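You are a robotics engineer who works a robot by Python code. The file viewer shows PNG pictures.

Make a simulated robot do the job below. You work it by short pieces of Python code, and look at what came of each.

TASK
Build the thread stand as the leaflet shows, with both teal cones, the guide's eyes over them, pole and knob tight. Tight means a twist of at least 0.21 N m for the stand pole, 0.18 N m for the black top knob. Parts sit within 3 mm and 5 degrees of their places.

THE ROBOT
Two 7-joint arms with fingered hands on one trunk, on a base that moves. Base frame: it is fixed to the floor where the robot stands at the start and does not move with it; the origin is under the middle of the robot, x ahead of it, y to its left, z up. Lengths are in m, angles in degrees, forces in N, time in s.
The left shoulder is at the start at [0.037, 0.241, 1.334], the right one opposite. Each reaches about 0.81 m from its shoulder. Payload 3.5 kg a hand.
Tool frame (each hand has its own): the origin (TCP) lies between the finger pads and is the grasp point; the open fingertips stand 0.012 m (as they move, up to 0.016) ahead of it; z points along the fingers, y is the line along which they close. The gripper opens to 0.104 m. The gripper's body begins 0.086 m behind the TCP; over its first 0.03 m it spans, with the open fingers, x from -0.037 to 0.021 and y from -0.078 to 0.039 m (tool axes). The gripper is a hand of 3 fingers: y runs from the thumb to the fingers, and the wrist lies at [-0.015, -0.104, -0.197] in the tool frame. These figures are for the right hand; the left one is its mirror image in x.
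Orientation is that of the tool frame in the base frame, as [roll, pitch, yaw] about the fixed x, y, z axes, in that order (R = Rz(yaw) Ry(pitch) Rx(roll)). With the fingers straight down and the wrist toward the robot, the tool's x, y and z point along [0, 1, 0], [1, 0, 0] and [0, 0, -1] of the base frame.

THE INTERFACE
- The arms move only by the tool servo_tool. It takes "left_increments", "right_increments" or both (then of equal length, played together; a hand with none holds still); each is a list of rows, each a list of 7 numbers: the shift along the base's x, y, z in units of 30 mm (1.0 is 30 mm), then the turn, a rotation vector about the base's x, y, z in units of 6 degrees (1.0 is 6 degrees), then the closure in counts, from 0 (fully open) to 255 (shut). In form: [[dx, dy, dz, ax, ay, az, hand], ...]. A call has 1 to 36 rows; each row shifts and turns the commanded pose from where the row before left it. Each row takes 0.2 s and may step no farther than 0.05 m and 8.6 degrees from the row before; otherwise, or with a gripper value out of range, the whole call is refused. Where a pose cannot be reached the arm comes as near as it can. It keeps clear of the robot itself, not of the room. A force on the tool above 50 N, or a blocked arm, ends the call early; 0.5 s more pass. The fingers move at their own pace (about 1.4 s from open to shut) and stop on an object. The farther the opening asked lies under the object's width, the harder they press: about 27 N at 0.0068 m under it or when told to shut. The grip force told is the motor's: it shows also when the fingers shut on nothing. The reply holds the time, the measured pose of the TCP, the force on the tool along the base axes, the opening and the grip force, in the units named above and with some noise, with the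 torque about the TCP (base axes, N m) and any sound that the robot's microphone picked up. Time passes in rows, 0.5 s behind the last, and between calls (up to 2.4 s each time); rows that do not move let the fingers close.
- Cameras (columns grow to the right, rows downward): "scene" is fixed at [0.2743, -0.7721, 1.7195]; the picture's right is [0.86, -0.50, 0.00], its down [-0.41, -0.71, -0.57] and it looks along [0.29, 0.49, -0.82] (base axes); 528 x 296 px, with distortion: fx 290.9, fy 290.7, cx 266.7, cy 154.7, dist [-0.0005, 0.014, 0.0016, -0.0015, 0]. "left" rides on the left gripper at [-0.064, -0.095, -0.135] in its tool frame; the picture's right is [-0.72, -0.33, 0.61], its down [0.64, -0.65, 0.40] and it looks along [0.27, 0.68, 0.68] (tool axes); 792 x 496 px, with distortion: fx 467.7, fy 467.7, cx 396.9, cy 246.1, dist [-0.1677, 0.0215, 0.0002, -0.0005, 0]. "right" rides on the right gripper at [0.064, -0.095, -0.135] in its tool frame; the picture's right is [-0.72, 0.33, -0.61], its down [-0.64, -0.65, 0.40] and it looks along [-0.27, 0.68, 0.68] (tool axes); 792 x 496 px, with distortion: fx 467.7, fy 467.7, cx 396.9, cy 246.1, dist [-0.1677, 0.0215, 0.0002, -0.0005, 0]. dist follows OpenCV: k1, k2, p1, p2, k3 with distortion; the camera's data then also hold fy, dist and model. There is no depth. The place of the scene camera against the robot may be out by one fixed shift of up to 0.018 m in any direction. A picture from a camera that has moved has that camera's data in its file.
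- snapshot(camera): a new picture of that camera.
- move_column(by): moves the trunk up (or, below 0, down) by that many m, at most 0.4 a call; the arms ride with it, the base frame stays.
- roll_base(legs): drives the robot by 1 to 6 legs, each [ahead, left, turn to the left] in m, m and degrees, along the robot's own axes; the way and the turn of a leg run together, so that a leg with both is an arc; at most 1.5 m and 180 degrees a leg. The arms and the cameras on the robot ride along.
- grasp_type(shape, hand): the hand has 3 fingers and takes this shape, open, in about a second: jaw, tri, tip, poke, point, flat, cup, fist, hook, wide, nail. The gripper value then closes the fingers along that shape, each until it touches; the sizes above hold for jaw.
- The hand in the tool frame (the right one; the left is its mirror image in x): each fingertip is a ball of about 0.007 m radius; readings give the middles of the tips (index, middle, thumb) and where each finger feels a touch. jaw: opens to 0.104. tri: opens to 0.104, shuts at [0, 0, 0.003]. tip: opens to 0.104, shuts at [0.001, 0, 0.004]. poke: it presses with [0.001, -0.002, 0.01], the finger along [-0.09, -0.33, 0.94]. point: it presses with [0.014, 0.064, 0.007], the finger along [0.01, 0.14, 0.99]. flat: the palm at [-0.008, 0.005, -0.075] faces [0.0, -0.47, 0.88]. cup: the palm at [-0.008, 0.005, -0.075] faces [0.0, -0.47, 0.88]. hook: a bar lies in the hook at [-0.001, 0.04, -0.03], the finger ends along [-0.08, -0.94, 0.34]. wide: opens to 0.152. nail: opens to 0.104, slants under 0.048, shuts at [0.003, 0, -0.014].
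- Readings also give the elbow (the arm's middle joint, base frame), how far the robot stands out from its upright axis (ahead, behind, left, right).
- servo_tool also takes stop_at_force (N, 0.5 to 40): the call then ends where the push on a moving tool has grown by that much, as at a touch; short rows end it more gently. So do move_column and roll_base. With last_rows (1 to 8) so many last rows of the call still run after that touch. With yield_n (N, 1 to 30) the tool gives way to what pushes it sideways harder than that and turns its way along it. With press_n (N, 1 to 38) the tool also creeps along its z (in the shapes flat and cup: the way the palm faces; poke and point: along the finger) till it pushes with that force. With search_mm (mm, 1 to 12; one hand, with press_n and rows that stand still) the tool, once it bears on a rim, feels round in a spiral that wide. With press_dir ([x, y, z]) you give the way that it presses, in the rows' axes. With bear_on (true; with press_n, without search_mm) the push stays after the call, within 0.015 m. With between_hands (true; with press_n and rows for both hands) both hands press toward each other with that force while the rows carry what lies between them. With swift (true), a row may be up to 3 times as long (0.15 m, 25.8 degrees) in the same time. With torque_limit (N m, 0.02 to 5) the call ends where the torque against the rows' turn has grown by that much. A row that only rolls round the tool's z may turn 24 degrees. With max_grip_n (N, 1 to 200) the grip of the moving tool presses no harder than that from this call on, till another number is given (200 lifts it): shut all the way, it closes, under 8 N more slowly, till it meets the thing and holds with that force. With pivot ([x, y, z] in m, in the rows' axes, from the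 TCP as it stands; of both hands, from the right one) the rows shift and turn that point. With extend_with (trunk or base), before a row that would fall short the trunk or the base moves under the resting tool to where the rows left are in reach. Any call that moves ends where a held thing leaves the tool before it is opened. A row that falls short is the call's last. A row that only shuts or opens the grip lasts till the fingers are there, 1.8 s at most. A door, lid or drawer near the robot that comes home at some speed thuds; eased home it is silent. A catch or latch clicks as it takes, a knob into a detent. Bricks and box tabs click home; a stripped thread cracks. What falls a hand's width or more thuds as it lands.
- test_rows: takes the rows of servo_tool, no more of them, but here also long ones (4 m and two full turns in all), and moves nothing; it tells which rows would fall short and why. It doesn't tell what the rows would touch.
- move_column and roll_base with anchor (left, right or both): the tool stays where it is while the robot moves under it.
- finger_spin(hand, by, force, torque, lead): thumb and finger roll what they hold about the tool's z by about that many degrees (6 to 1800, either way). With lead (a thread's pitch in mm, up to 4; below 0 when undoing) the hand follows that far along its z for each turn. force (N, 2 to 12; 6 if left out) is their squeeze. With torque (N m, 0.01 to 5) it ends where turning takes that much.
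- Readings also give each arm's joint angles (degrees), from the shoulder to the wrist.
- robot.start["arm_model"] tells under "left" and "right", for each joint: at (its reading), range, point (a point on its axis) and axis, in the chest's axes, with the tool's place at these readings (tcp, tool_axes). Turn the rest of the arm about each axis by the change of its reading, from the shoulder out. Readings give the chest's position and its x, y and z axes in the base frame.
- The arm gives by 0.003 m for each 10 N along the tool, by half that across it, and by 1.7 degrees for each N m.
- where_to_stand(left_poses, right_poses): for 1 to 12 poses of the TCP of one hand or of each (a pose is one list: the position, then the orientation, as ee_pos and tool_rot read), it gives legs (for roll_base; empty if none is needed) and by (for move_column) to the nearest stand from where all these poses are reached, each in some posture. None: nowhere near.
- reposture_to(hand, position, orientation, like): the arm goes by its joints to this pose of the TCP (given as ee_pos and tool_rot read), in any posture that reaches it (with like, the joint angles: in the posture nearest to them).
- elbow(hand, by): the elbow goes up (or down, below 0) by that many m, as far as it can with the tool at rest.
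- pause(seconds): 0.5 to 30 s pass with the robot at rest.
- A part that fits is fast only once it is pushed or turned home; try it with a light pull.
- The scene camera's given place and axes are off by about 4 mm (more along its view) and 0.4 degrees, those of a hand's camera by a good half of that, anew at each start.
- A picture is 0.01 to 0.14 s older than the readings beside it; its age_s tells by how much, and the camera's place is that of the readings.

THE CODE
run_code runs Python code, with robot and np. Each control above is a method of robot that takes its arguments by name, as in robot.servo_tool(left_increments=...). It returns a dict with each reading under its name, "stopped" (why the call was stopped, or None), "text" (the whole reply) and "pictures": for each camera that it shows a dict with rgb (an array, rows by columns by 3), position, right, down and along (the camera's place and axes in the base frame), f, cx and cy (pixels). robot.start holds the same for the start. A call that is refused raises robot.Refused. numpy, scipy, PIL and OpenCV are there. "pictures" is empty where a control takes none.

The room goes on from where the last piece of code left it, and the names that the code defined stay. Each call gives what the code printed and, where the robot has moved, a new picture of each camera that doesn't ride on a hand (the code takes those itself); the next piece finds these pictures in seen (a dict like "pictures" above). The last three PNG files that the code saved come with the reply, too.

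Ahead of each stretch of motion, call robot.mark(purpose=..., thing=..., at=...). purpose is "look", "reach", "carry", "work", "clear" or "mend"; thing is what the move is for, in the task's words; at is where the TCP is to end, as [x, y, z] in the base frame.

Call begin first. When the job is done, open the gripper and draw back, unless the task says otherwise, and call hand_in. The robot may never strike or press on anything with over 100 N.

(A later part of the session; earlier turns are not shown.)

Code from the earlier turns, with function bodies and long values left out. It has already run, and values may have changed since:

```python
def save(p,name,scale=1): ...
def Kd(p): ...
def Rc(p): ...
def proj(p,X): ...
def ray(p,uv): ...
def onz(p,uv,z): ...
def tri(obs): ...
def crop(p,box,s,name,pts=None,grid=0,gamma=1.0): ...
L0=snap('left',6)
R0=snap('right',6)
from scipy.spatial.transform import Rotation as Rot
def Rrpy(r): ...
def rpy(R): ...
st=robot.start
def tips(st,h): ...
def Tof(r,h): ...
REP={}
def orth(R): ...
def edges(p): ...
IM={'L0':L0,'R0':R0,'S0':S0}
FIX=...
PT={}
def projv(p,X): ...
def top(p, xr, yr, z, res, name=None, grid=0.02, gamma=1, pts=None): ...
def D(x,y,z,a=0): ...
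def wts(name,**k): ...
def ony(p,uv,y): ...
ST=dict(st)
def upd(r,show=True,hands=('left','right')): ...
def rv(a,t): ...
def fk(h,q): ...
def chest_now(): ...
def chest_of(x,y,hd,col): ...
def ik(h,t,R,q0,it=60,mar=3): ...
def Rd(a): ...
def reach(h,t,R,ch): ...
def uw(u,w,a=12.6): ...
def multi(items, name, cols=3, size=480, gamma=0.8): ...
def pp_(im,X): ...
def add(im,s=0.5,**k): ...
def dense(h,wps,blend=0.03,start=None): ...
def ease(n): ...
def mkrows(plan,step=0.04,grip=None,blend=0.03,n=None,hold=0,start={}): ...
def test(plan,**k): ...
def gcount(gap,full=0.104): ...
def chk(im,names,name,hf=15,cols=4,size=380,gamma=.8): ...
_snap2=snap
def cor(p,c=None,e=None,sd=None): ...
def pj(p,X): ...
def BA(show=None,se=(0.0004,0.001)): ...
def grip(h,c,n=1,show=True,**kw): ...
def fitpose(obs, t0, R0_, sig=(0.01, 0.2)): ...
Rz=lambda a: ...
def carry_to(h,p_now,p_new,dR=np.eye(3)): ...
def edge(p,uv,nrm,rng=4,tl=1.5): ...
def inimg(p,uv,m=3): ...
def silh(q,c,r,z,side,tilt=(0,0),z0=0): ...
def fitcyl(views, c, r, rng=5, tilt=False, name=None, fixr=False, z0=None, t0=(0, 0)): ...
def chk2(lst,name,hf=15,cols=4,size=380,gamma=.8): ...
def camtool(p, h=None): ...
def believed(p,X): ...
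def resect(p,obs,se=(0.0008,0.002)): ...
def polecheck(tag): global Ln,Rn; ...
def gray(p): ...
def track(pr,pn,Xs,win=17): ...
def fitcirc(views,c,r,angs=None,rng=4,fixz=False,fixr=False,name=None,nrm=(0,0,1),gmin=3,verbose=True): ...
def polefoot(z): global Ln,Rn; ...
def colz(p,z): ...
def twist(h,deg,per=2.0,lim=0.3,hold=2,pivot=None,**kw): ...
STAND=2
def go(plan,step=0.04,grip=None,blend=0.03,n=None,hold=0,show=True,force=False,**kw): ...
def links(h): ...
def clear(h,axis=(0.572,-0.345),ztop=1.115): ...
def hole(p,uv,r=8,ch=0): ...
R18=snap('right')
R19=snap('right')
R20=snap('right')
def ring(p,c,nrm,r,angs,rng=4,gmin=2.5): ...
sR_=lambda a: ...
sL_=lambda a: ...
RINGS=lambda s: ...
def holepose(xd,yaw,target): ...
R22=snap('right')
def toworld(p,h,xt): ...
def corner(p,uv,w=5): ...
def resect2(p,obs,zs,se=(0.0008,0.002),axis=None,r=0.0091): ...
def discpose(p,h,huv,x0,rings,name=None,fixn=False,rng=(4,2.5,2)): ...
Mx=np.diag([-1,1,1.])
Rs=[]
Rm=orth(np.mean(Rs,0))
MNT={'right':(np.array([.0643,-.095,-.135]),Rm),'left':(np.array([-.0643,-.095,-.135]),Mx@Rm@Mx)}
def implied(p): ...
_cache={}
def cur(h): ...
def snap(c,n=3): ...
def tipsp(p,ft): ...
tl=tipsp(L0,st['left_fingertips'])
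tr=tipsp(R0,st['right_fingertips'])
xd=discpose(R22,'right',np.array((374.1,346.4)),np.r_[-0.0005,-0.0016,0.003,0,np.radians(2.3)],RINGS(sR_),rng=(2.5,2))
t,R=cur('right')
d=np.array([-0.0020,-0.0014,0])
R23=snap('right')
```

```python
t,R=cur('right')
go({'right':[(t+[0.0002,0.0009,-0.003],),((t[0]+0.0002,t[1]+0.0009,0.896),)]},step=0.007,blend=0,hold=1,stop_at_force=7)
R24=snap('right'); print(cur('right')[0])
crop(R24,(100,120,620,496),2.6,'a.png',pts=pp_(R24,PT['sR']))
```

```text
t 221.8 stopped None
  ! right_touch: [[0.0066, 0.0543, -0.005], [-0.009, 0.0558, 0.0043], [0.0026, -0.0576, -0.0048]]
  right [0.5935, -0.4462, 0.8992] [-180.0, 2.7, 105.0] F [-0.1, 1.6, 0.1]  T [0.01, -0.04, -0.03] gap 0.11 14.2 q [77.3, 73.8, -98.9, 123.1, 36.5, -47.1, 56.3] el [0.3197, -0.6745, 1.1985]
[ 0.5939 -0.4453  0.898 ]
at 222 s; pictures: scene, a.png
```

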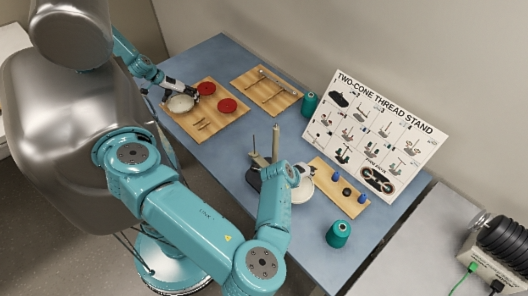

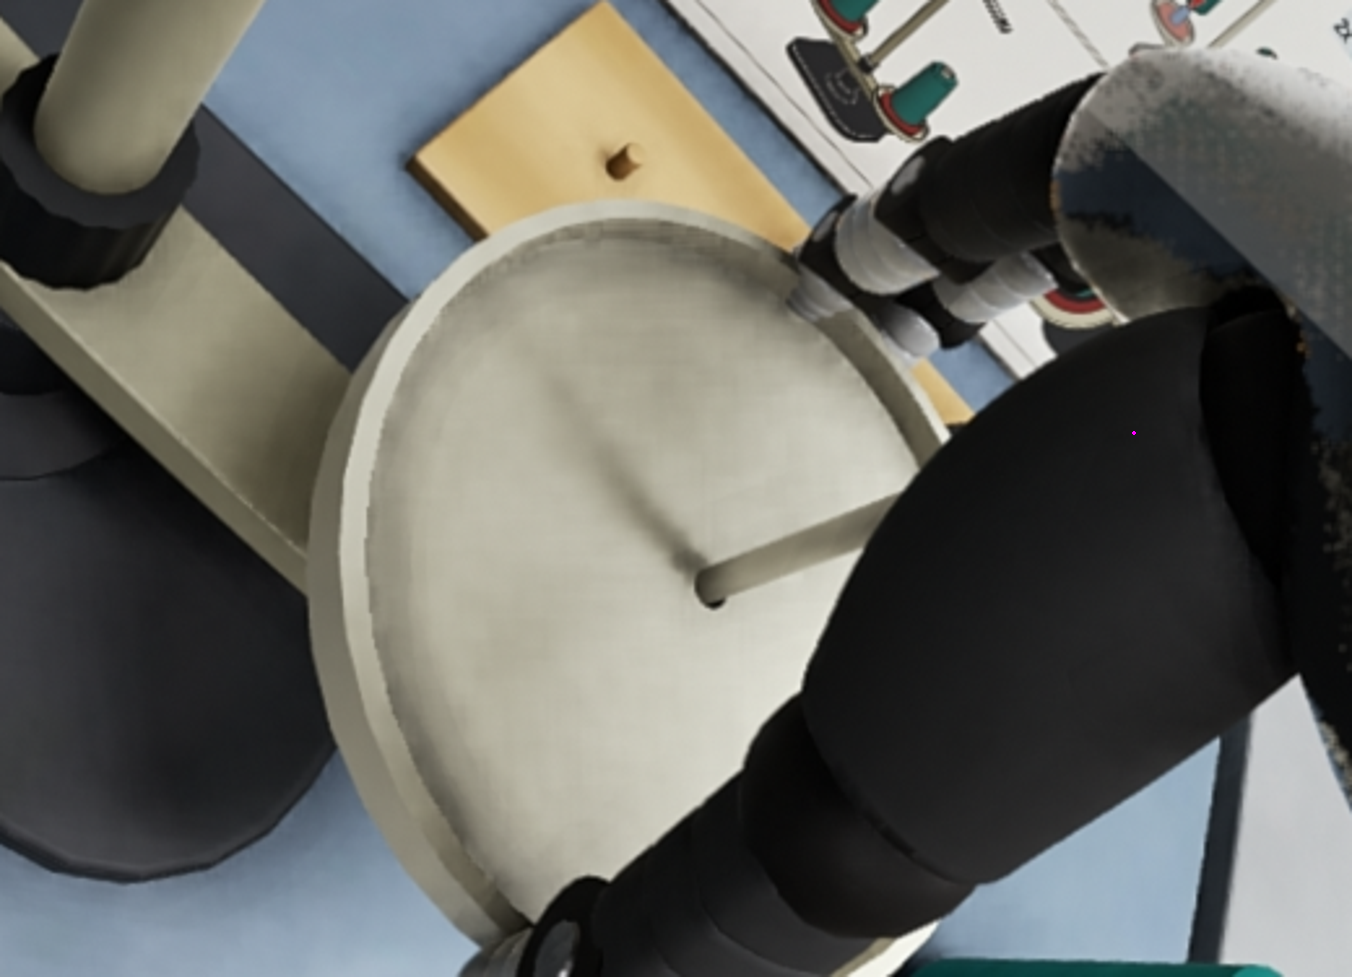

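```python
t,R=cur('right')
go({'right':[(t+[0,0.0004,-0.007],)]},n=3,stop_at_force=4)
robot.mark(purpose='clear',thing='dish',at=[0.594,-0.445,1.0])
grip('right',gcount(0.135,0.152))
R25=snap('right'); print(cur('right')[0])
crop(R25,(100,120,620,496),2.6,'a.png',pts=pp_(R25,[np.r_[PT['sR'][:2],0.857]]))
```

```text
t 222.8 stopped None
  ! right_touch: [[0.0066, 0.0543, -0.005], [-0.0091, 0.0563, 0.0047], [0.0019, -0.0576, -0.0058]]
  right [0.5926, -0.4466, 0.8896] [179.9, 2.7, 105.0] F [-0.4, 1.0, -0.3]  T [-0.01, -0.01, -0.01] gap 0.11 14.1 q [76.2, 73.3, -99.0, 122.3, 35.1, -46.4, 57.1] el [0.3211, -0.6738, 1.1943]
t 224.2 stopped None
  right [0.5926, -0.4465, 0.8896] [179.9, 2.7, 105.0] F [0.2, 0.2, 0.9] [0.07, 0.09, -0.34] T [0.02, -0.01, -0.01] gap 0.134 0.0 q [76.2, 73.2, -99.0, 122.3, 35.0, -46.4, 57.1] el [0.3211, -0.6738, 1.1943]
[ 0.5938 -0.4459  0.8897]
at 224 s; pictures: scene, a.png
```

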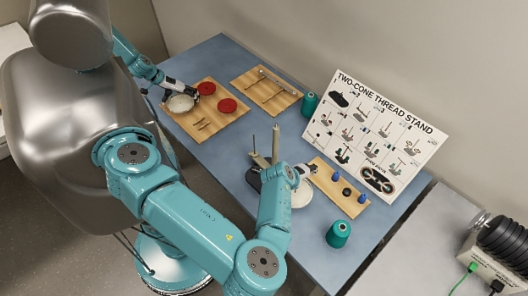

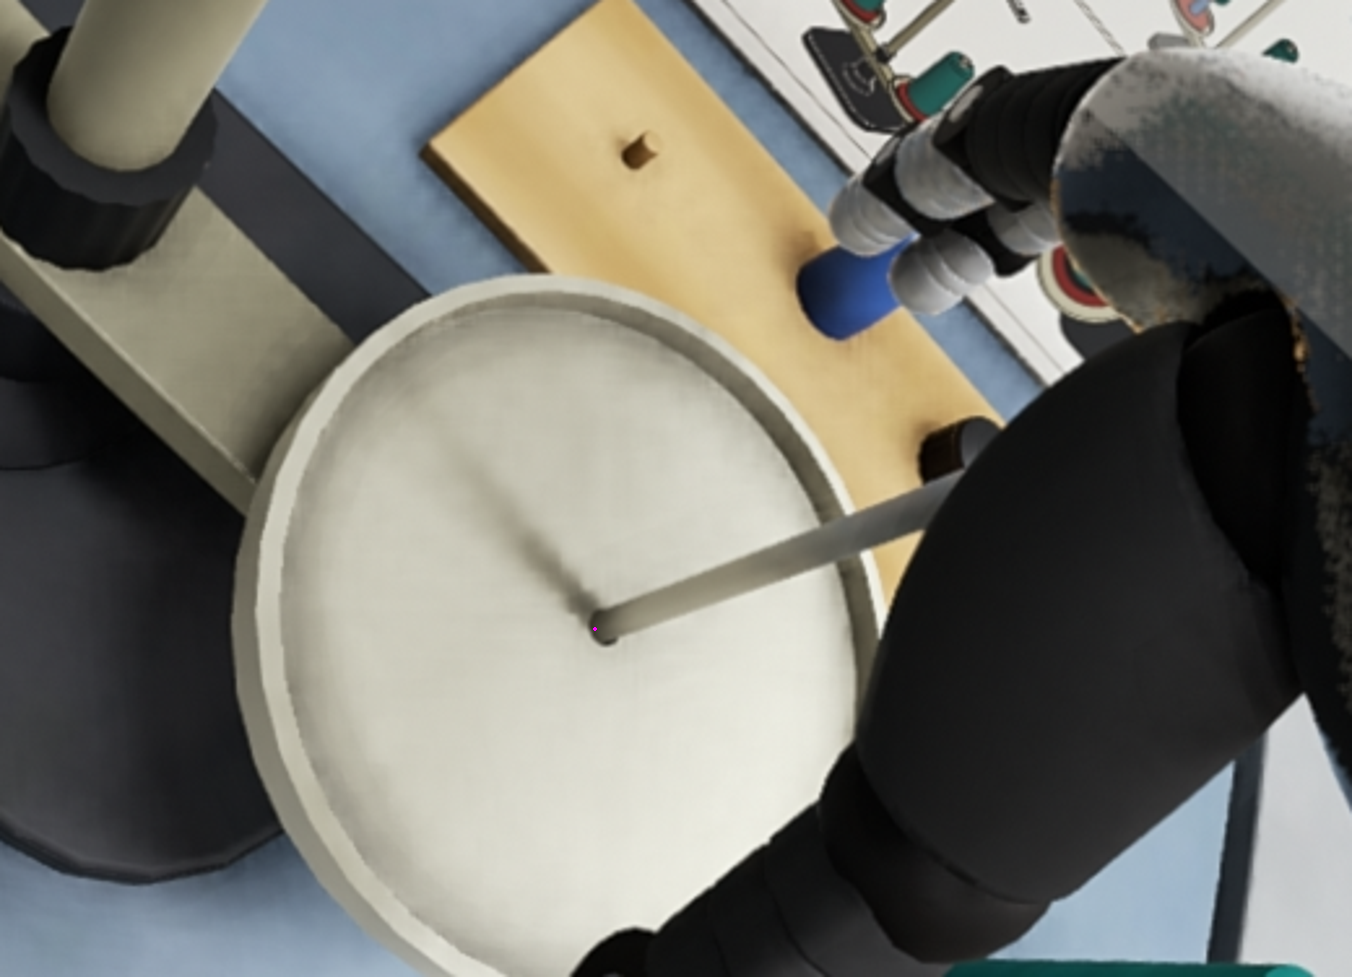

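```python
t,R=cur('right'); x0=R.T@(np.r_[PT['sR'][:2],0.858]-t)
x=discpose(R25,'right',np.array((331.8,360.7)),np.r_[x0,0,np.radians(2.7)],RINGS(sR_),rng=(5,3,2)); print('dish R world',toworld(R25,'right',x[:3]))
robot.mark(purpose='reach',thing='second dish',at=[0.424,0.187,0.804])
r=grip('left',255,max_grip_n=14); print(r['left_fingertips'])
La=snap('left'); tl_,Rl=cur('left')
robot.mark(purpose='carry',thing='second dish',at=[0.553,-0.24,0.89])
plan={'left':[(tl_+[0,0,0.06],),((0.47,0.13,0.97),Rd(-20))],'right':[(t+[0,0,0.10],),((0.598,-0.47,1.03),Rd(25))]}
go(plan,step=0.03)
Lb2=snap('left'); print(ST['left_fingertips'])
crop(La,(200,150,640,496),2.2,'a.png',grid=20);crop(Lb2,(200,150,640,496),3,'b.png',grid=20)
```

```text
disc hole(tool) [ 0.0013 -0.0027  0.0301] tilt [-0.0502  2.6096] n 36 med 0.14 hole res [0.0073 0.0143]
dish R world [ 0.5911 -0.4467  0.8596]
t 225.8 stopped None
  ! left_touch: [[-0.006, 0.0554, -0.0055], [0.0097, 0.0546, 0.0026], [-0.0012, -0.058, -0.0049]]
  left [0.4247, 0.1876, 0.8069] [-179.8, 0.0, 69.8] F [-1.4, 1.9, 4.0] [-0.08, 0.08, 0.44] T [0.02, 0.04, -0.01] gap 0.1107 13.9 q [85.1, 88.7, -140.2, 128.1, -13.5, -27.2, 84.6] el [0.2185, 0.3843, 1.2109]
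[[-0.0057, 0.0624, 0.0026], [0.0103, 0.0595, 0.0035], [0.0, -0.0646, -0.0009]]
left hand would fall short: row 6, 7, 8, 9 (row 6: joint 4 at its end (1 is at the shoulder); short by 0.023 m and 0.0 degrees; the last pose is in reach with the trunk moved by 0.05 m; with extend_with the robot looks for a place from which the rows are in reach)
left fingertips at the last pose, as now bent (base frame): [[0.527, 0.103, 0.97], [0.531, 0.121, 0.969], [0.411, 0.153, 0.973]]
right fingertips at the last pose, as now bent (base frame): [[0.662, -0.434, 1.038], [0.67, -0.449, 1.037], [0.53, -0.501, 1.038]]
Traceback (most recent call last):
  File "code76", line 9, in <module>
    go(plan,step=0.03)
    ~~^^^^^^^^^^^^^^^^
  File "code58", line 6, in go
    print(r['text']); raise RuntimeError('not in reach')
                      ^^^^^^^^^^^^^^^^^^^^^^^^^^^^^^^^^^
RuntimeError: not in reach
at 226 s; pictures: scene
```

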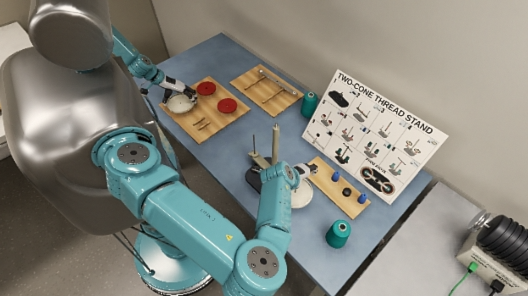

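```python
t,R=cur('right')
plan={'left':[(tl_+[0.005,0,0.05],),((0.52,0.16,0.92),Rd(-15)),((0.56,0.0,1.0),Rd(-10)),((0.555,-0.13,1.01),Rd(-5))],'right':[(t+[0,0,0.10],),((0.598,-0.47,1.03),Rd(25))]}
go(plan,step=0.035,blend=0.04,hold=1)
L26=snap('left'); IM['L26']=L26; print(ST['left_fingertips'],clear('left'))
crop(L26,(0,0,792,496),1.8,'a.png',grid=50,pts=pp_('L26',[PT[n] for n in('sL','sR','C1','C2','LL','blue1','blue2','knob','A')]))
uv=hole(La,(418,350),16); print(uv)
xl=discpose(La,'left',np.array(uv),[0.001,-0.003,0.001],RINGS(sL_),rng=(6,3,2))
crop(L26,(395,325,445,375),10,'b.png',grid=5)
```

```text
t 229.5 stopped None
  ! left_touch: [[-0.0059, 0.0552, -0.004], [0.0092, 0.0564, 0.0043], [-0.0012, -0.0581, -0.0033]]
  left [0.5535, -0.1292, 1.0114] [179.6, 0.1, 85.0] F [-0.1, 0.9, -1.1]  T [0.01, 0.0, -0.03] gap 0.1095 14.1 q [94.6, 20.6, -94.7, 126.1, 49.1, -93.2, 99.8] el [0.4914, 0.1715, 1.2247]
  right [0.598, -0.4702, 1.0328] [179.8, -0.2, 114.6] F [0.3, -1.2, -0.5]  T [0.01, 0.01, 0.01] gap 0.1336 0.0 q [96.4, 83.1, -91.9, 123.1, 77.1, -53.4, 20.6] el [0.2767, -0.6898, 1.2326]
[[-0.0069, 0.0598, 0.0011], [0.0094, 0.0599, 0.0045], [0.0004, -0.0635, -0.0009]] (np.float64(0.258), array([ 0.4833, -0.1078,  1.1644]))
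(np.float64(419.2291238710098), np.float64(343.4402491114806))
disc hole(tool) [ 0.0017 -0.0007  0.0038] tilt [0.4012 5.4122] n 32 med 0.45 hole res [0.0562 0.1013]
at 230 s; pictures: scene, a.png, b.png
```

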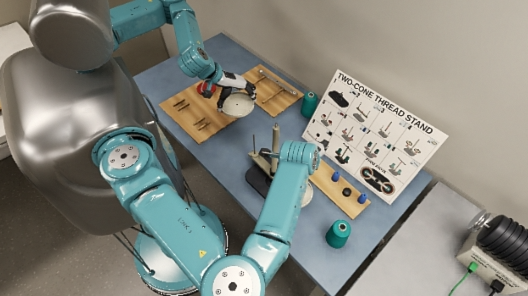

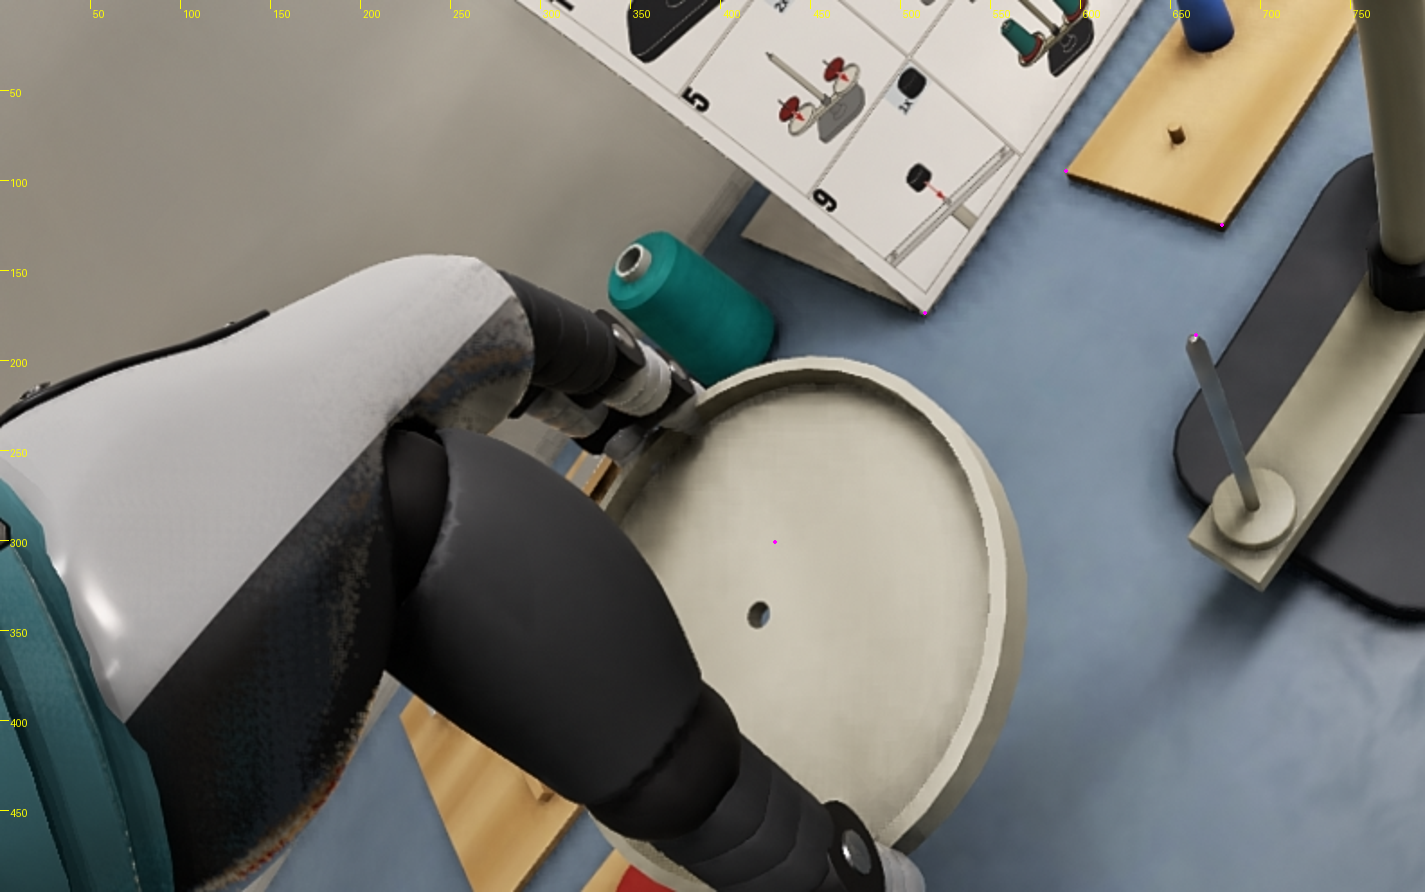

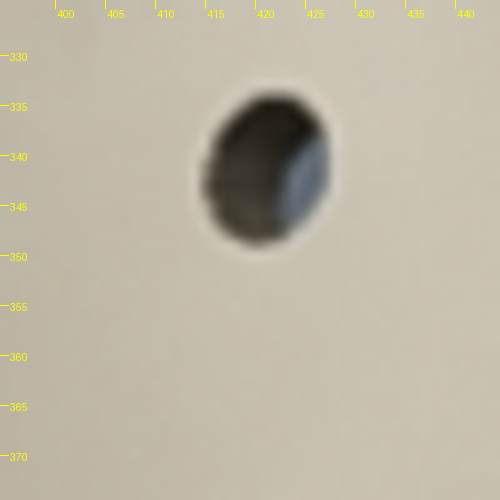

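```python
import io,contextlib
def discbest(p,h,huv,rings,z0=0.002,name=None,tilts=(-6,-3,0,3,6)):
    t,R=p['tcp'][h]; q=camtool(p); v=R.T@ray(q,huv)[0]; o=R.T@(q['position']-t); best=None
    for dz in(-.002,0,.002):
        for ty in tilts:
            c=o+v*(z0+dz-o[2])/v[2]; f=io.StringIO()
            with contextlib.redirect_stdout(f): x=discpose(p,h,np.array(huv),np.r_[c,0,np.radians(ty)],rings,rng=(3,2,2))
            s=f.getvalue(); m=float(s.split('med ')[1].split()[0])+0.01*(40-int(s.split(' n ')[1].split()[0]))
            if best is None or m<best[0]: best=(m,x)
    return discpose(p,h,np.array(huv),best[1],rings,name,rng=(2,))
xl=discbest(L26,'left',(421.1,341.3),RINGS(sL_),name='b.png')
chk2([('L26',['sL','C1','C2','LL','cone1'])],'a.png',hf=12,cols=5,size=300)
```

```text
disc hole(tool) [ 0.0001 -0.0011  0.0028] tilt [-0.2766 -1.9907] n 32 med 0.15 hole res [0.0021 0.0192]
0 L26 sL [664.1 185.7]
1 L26 C1 [591.5  94.5]
2 L26 C2 [678.5 124.2]
3 L26 LL [513.4 173.7]
4 L26 cone1 [348.7 143.8]
at 230 s; pictures: b.png, a.png
```

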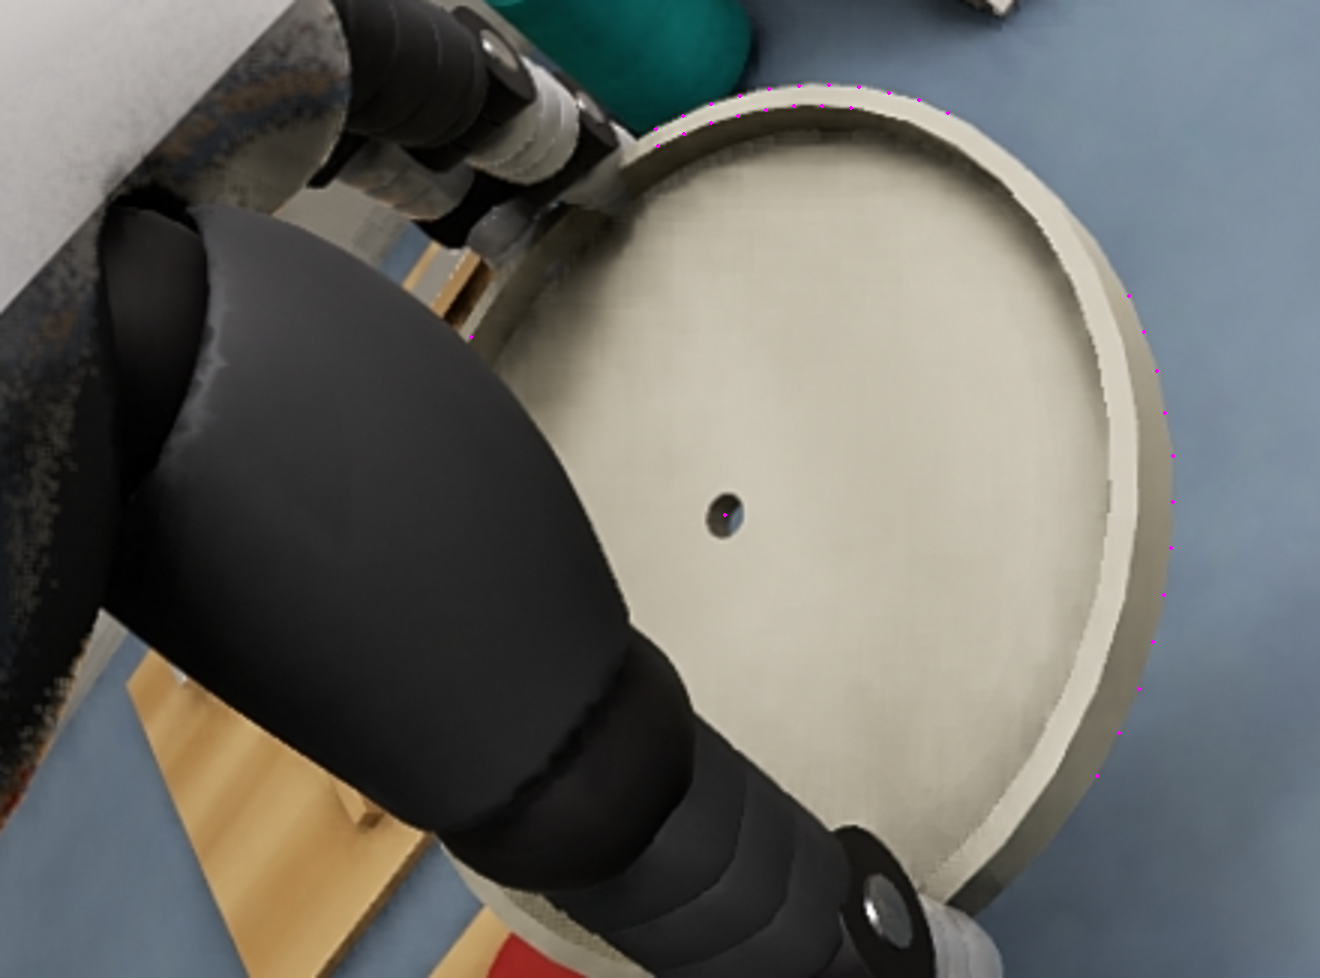

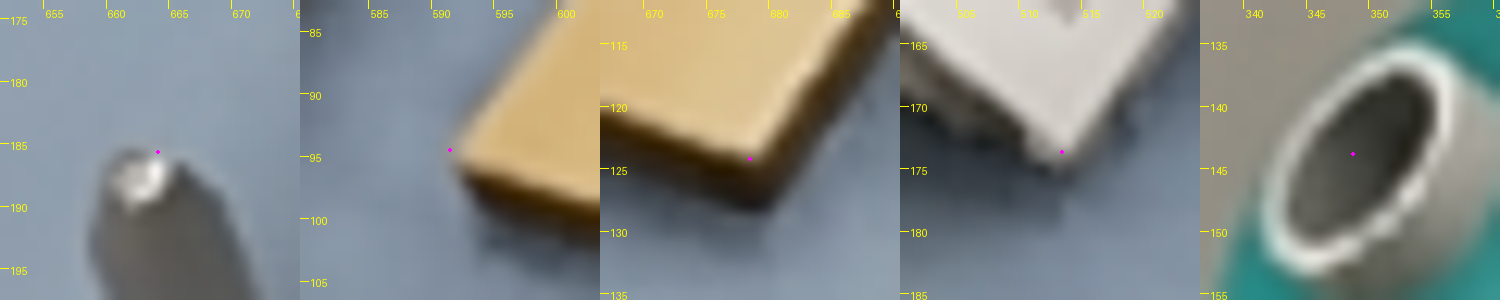

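```python
add('L26',sL=(662.4,187.5),C1=(591.7,95.2),C2=(679,124.3),LL=(513.8,174.5),cone1=(349.2,144.2))
BA(show=['sL','sR'],se=(0.0005,0.0012))
w=holepose(xl,0,believed(L26,PT['sL'])+[0,0,0.010])
go({'left':[(w[0]+[0,0.01,0.025],w[1]),w]},step=0.025,blend=0.02,hold=2)
L27=snap('left'); IM['L27']=L27
xl=discpose(L27,'left',np.array(hole(L27,(421,341),14)),xl,RINGS(sL_),rng=(2.5,2)); L27['e']=np.zeros(6)
print('hole',toworld(L27,'left',xl[:3]),PT['sL'],clear('left'))
crop(L27,(0,0,792,496),1.8,'a.png',grid=50,pts=pp_('L27',[PT[n] for n in('sL','sR','C1','C2','LL','blue1','blue2','knob','A')]))
chk2([('L27',['C1','C2','blue1','sR'])],'b.png',hf=12,cols=4,size=360)
```

```text
left [-1.9102 -1.7571 -3.3027] [ 0.2471 -0.1118 -0.0192]
right [-0.6329 -0.3982  2.2545] [-0.0294 -0.3692  0.1226]
scene [11.139   1.8159 -4.7865] [ 0.1873 -0.3787 -0.048 ]
stands {0: (array([ 0.1, -0.3]), np.float64(-0.05)), 1: (array([-0.3, -0.3]), np.float64(0.05))}
{'R1': ([-0.0, 0.2, -0.1], [0.01, -0.03, 0.03]), 'R10': ([0.4, -0.4, 0.2], [-0.04, -0.04, -0.02]), 'R12': ([-0.2, 0.1, 0.2], [-0.0, -0.05, 0.05]), 'R14': ([0.2, 0.1, -0.2], [-0.02, -0.03, -0.0]), 'R16': ([0.0, 0.7, 0.2], [0.06, -0.0, -0.01]), 'R17': ([-0.2, 0.1, -0.2], [0.0, 0.05, -0.0]), 'R21': ([-0.1, 0.2, -0.0], [0.03, 0.01, 0.01]), 'R22': ([0.0, -0.4, -0.0], [-0.04, -0.0, -0.04]), 'R3': ([-0.1, 0.3, 0.0], [0.02, 0.01, 0.04]), 'R6': ([-0.1, 0.2, -0.0], [0.01, 0.03, 0.01]), 'R9': ([-0.3, 0.0, -0.1], [-0.0, 0.04, 0.03]), 'Rb': ([-0.0, -0.4, -0.1], [-0.04, -0.0, -0.01])}
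sL [ 0.5522 -0.2402  0.9663] sd [0.6 0.5 0.9] [('R16', [-0.2, -0.6]), ('Rb', [-0.0, 0.2]), ('Lb', [-0.2, 0.2]), ('L26', [0.4, -0.2])]
sR [ 0.5912 -0.4464  0.9664] sd [0.8 0.7 1. ] [('R21', [-0.0, -0.0])]
cost 73.80362604392081 318
t 231.4 stopped None
  ! left_touch: [[-0.0064, 0.055, -0.0042], [0.0087, 0.0556, 0.0041], [-0.001, -0.0589, -0.0035]]
  left [0.5558, -0.2413, 0.9794] [-179.4, -2.0, 90.0] F [-0.3, -0.3, 0.7] [0.26, 0.15, -0.59] T [-0.02, -0.01, -0.01] gap 0.1092 14.2 q [89.2, -4.0, -95.2, 101.8, 47.7, -98.0, 103.1] el [0.4989, 0.0441, 1.1998]
disc hole(tool) [-0.0001 -0.0018  0.0027] tilt [-0.2487 -1.6891] n 32 med 0.20 hole res [-0.0073  0.0069]
hole [ 0.5533 -0.2412  0.9765] [ 0.5522 -0.2402  0.9663] (np.float64(0.144), array([ 0.486 , -0.2317,  1.1347]))
0 L27 C1 [519.8 136.6]
1 L27 C2 [597.5 183.5]
2 L27 blue1 [599.3  21. ]
3 L27 sR [755.1 -45.7]
at 231 s; pictures: scene, a.png, b.png
```

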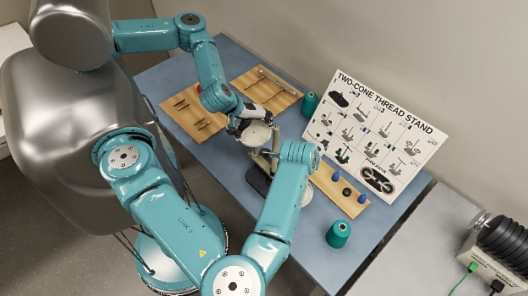

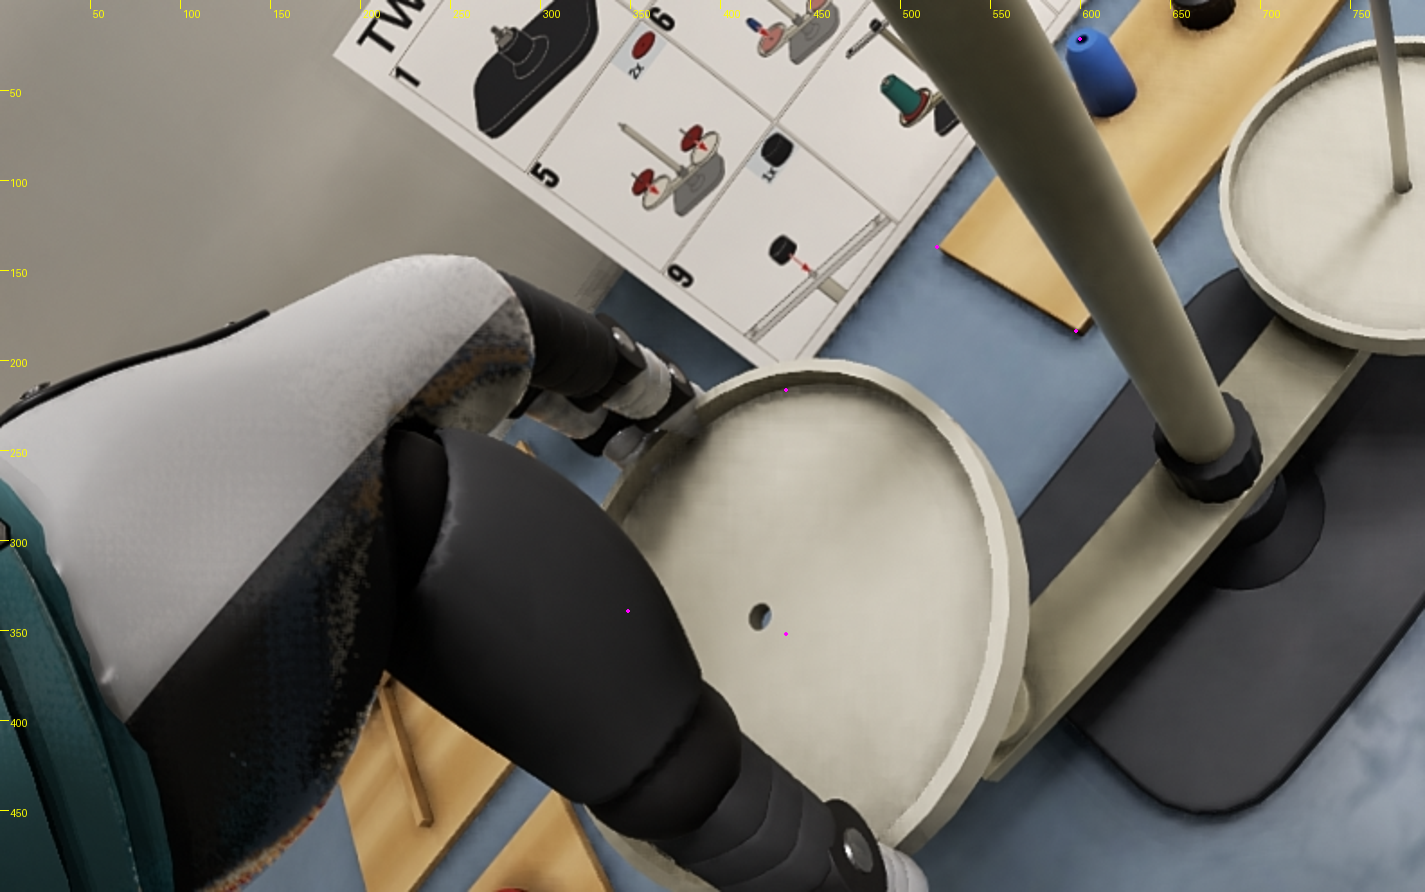

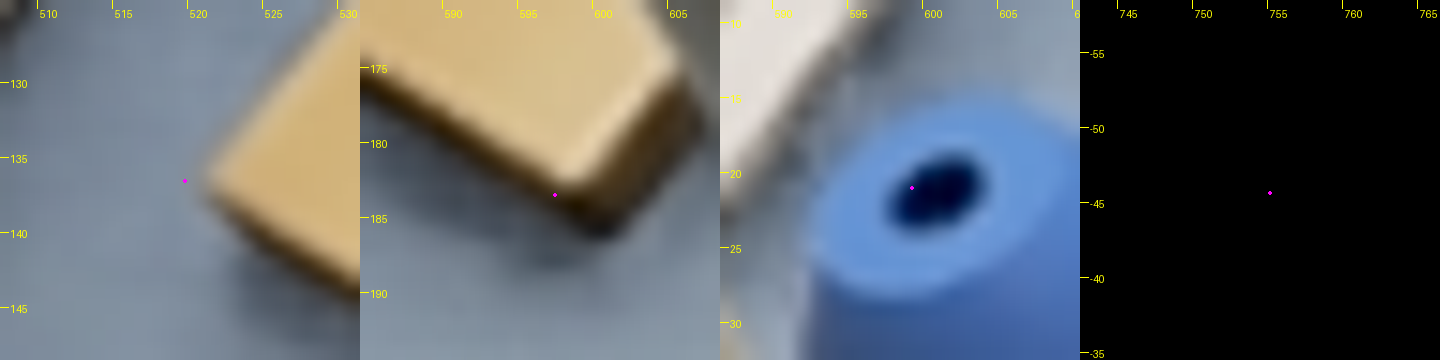

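```python
resect2(L27,[('C1',(520.8,136.9)),('C2',(598.8,183)),('blue1',(601,21.4))],np.arange(.88,1.0,.01),se=(0.0005,0.0012))
H=toworld(L27,'left',xl[:3]); d=np.r_[(PT['sL']-H)[:2],0]; print(H,d)
t,R=cur('left')
go({'left':[(t+d+[0,0,-0.002],),(t+d+[0,0,-0.022],)]},n=8,blend=0,hold=1,stop_at_force=3.5)
Ln=snap('left'); print(cur('left')[0])
crop(Ln,(250,170,690,496),3,'a.png',pts=pp_(Ln,PT['sL']))
```

```text
resect [0.7 1.  0.1] [-0.   -0.03 -0.01] [ 0.4 -0.4  0.3  0.5 -0.1 -0.5] pole 24 0.65
[ 0.5541 -0.2403  0.9766] [-0.0019  0.      0.    ]
t 233.4 stopped None
  ! left_touch: [[-0.0054, 0.0549, -0.0032], [0.0089, 0.0546, 0.0042], [-0.0009, -0.0585, -0.0028]]
  left [0.5529, -0.2401, 0.9592] [-179.5, -2.0, 90.0] F [-0.5, 0.1, 0.0]  T [0.01, 0.01, 0.02] gap 0.1091 14.1 q [83.4, -3.8, -94.5, 101.3, 41.9, -99.4, 101.3] el [0.4935, 0.0441, 1.1687]
[ 0.5523 -0.2415  0.9576]
at 233 s; pictures: scene, a.png
```

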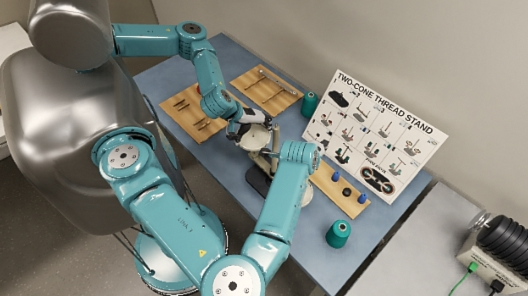

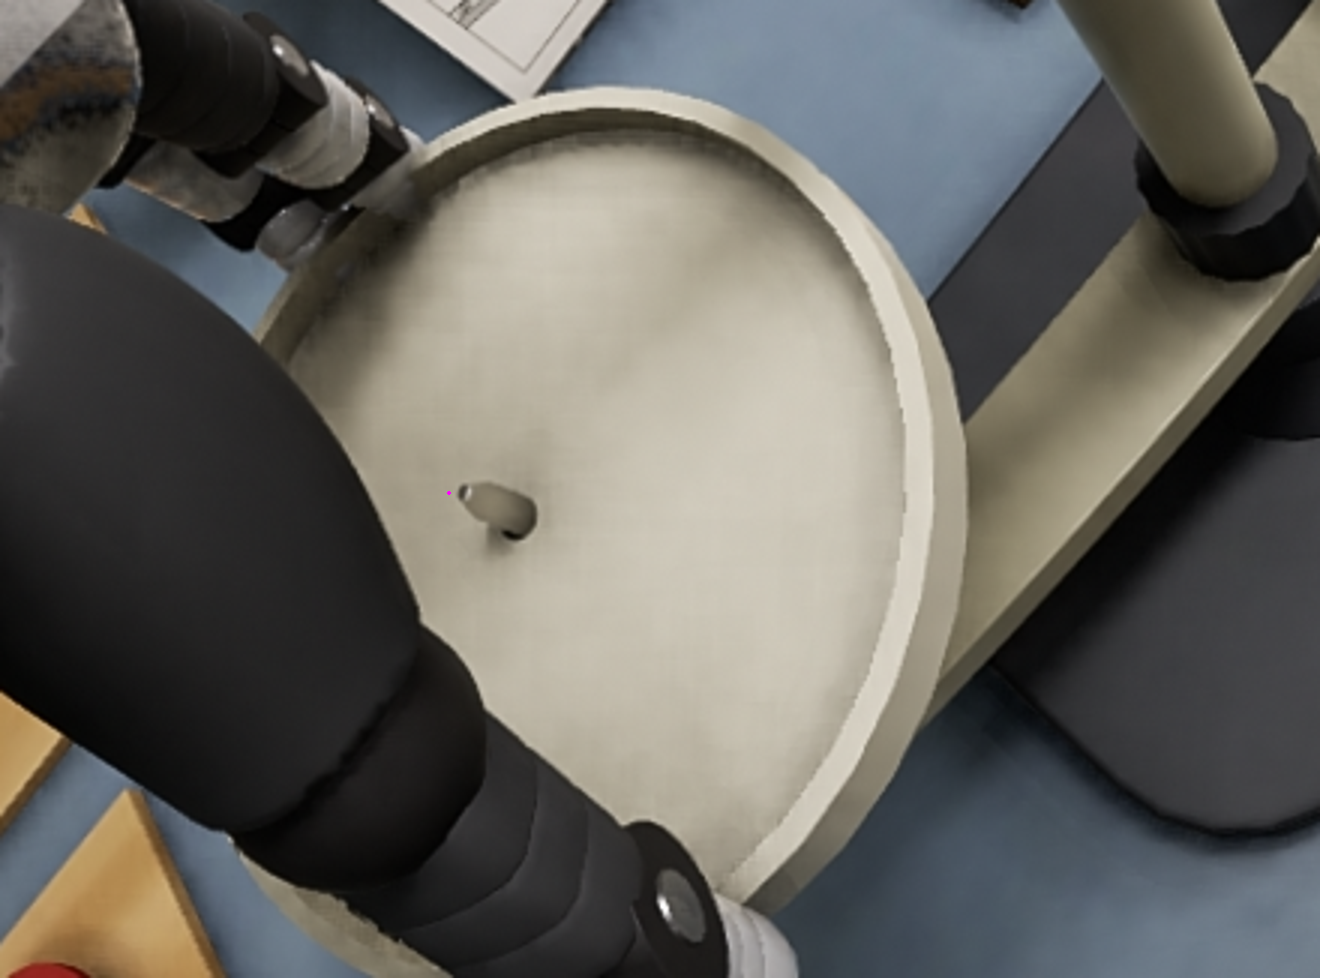

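```python
t,R=cur('left')
go({'left':[(t+[0.0003,0,-0.003],),((t[0]+0.0003,t[1],0.890),)]},step=0.007,blend=0,hold=1,stop_at_force=7)
assert cur('left')[0][2]<0.895
robot.mark(purpose='clear',thing='second dish',at=[0.553,-0.24,1.0])
grip('left',gcount(0.135,0.152))
Ln=snap('left'); t,R=cur('left'); X=np.r_[PT['sL'][:2],0.8594]
x=discpose(Ln,'left',None,np.r_[R.T@(X-t),0,np.radians(-2)],RINGS(sL_),rng=(5,3,2),name='a.png'); print('dish L world',toworld(Ln,'left',x[:3]),rpy(R))
```

```text
t 236.8 stopped None
  ! left_touch: [[-0.0057, 0.0554, -0.0045], [0.01, 0.055, 0.0035], [-0.0008, -0.0578, -0.0028]]
  left [0.5547, -0.2413, 0.8908] [-179.5, -2.0, 90.0] F [-0.6, 0.3, -1.2]  T [-0.01, -0.03, -0.02] gap 0.1099 13.5 q [69.3, -3.2, -93.8, 95.9, 27.3, -97.4, 95.5] el [0.4726, 0.0454, 1.0998]
t 238.3 stopped None
  left [0.5547, -0.2415, 0.891] [-179.5, -2.0, 90.0] F [-0.4, 0.1, -0.2] [-0.19, -0.18, -0.39] T [0.04, 0.0, -0.01] gap 0.1334 0.0 q [69.3, -3.2, -93.9, 95.9, 27.4, -97.4, 95.5] el [0.4726, 0.0454, 1.0998]
disc hole(tool) [-0.001  -0.0024  0.0288] tilt [-0.0806 -2.1563] n 36 med 0.13 hole res []
dish L world [ 0.5508 -0.2413  0.8622] [-179.3962   -2.1242   89.9943]
at 238 s; pictures: scene, a.png
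```

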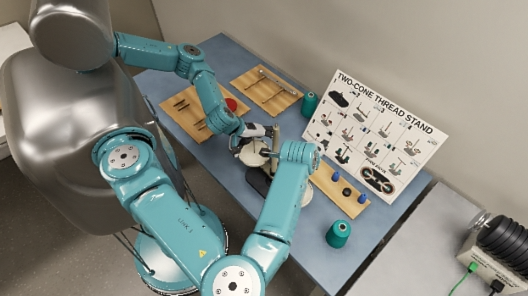

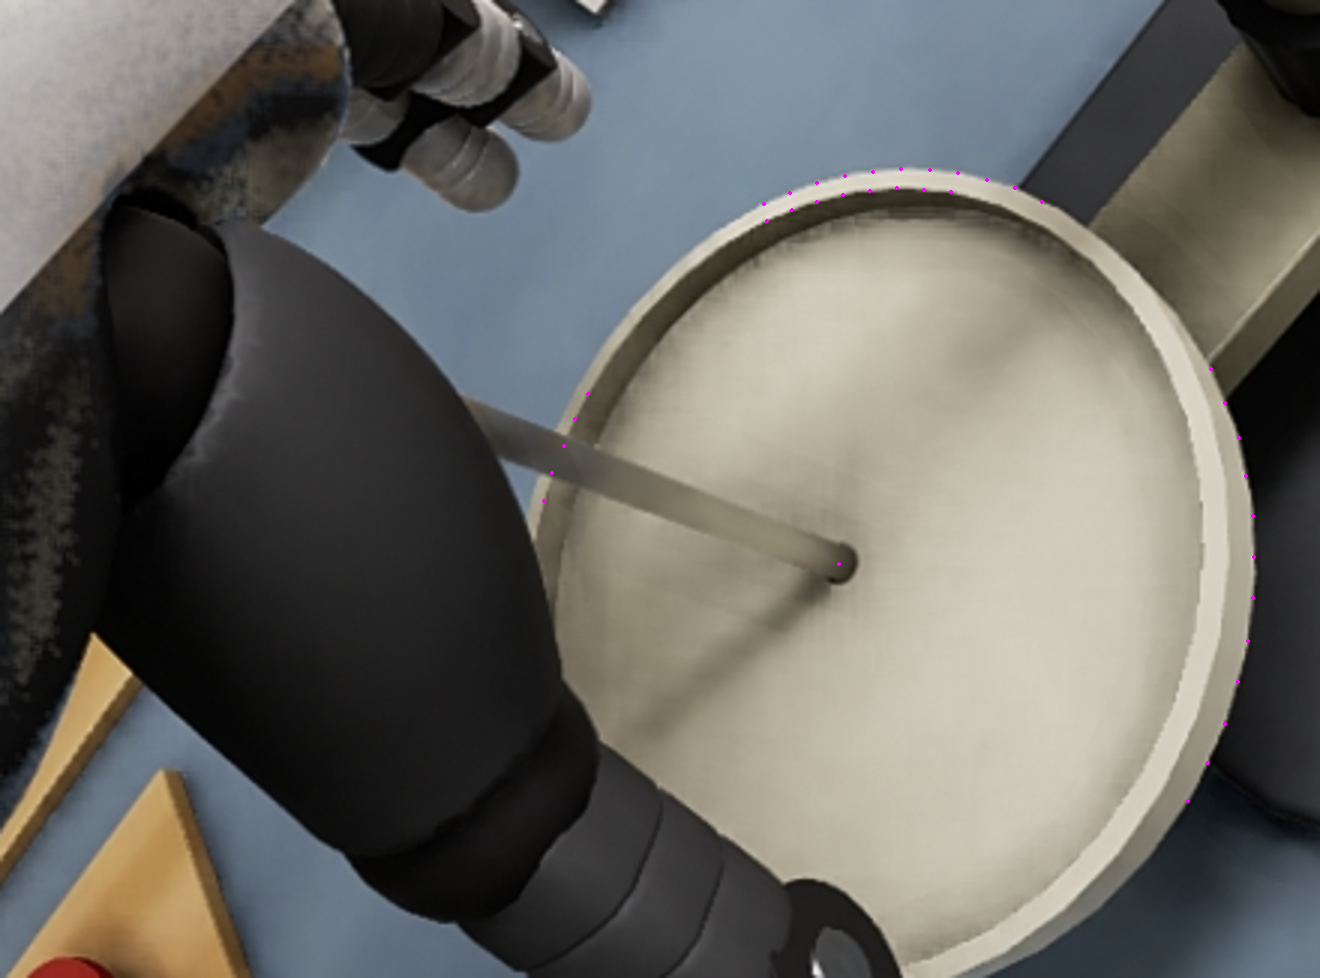

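```python
tl_,Rl=cur('left'); t,R=cur('right')
robot.mark(purpose='reach',thing='red pad',at=[0.592,0.0757,0.8015])
plan={'left':[(tl_+[0,0,0.115],Rd(0)),((0.57,-0.05,1.0),Rd(-10)),((0.565,0.31,0.96),Rd(-15))],
      'right':[((0.60,-0.46,1.16),Rd(28)),((0.585,-0.25,1.16),Rd(42)),((0.585,0.03,1.10),Rd(52)),((0.590,0.070,1.0),Rd(52))]}
go(plan,step=0.04,blend=0.04,grip={'left':gcount(0.106,0.152),'right':gcount(0.106,0.152)})
print(clear('right'))
P1=np.r_[PT['pad1'][:2],0.8015]
go({'right':[(P1+[0,0,0.12],Rd(52)),(P1+[0,0,0.028],)]},step=0.035)
print(clear('right'),ST['right_fingertips'])
Rn=snap('right'); Rn['e']=np.zeros(6); Ln=snap('left'); Ln['e']=np.zeros(6)
uv=hole(Rn,pp_(Rn,PT['pad1']),18); X=onz(cor(Rn),uv,PT['pad1'][2]); t,R=cur('right'); print(uv,X,R.T@(X-t),t)
crop(Rn,(100,100,650,496),2.4,'a.png',grid=50,pts=uv); crop(Ln,(400,0,792,300),3.5,'b.png',grid=20,pts=pp_(Ln,[PT['pad1'],PT['pad2']]))
Rpad=Rn
```

```text
t 242.9 stopped None
  left [0.5655, 0.3126, 0.9615] [179.9, 0.3, 75.5] F [0.1, 0.8, 1.0]  T [-0.01, 0.0, -0.03] gap 0.105 0.1 q [76.7, 94.7, -86.7, 108.9, 87.4, -37.4, -1.4] el [0.2016, 0.3888, 1.2361]
  right [0.5876, 0.0693, 0.9995] [180.0, 0.5, 142.1] F [-0.3, -0.2, 0.4]  T [0.02, 0.03, -0.02] gap 0.1059 0.2 q [92.5, -12.1, -93.8, 75.2, 62.1, -57.7, 44.4] el [0.4936, -0.2978, 1.2168]
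(np.float64(0.133), array([ 0.498 , -0.2988,  1.2158]))
t 244.8 stopped None
  right [0.5928, 0.0755, 0.8299] [-179.9, -0.2, 142.1] F [0.5, 0.1, -0.2]  T [0.04, -0.02, -0.03] gap 0.1059 0.2 q [66.0, -17.3, -93.3, 54.0, 43.4, -45.6, 33.4] el [0.4508, -0.2702, 1.0963]
(np.float64(0.141), array([ 0.4506, -0.2737,  1.0956])) [[0.0058, 0.0603, 0.0024], [-0.0111, 0.0605, 0.0026], [-0.0001, -0.0601, 0.0013]]
(np.float64(337.6041815911471), np.float64(355.3809698473631)) [0.5915 0.0739 0.8017] [ 0.0011 -0.0003  0.028 ] [0.5926 0.0735 0.8297]
at 245 s; pictures: scene, a.png, b.png
```

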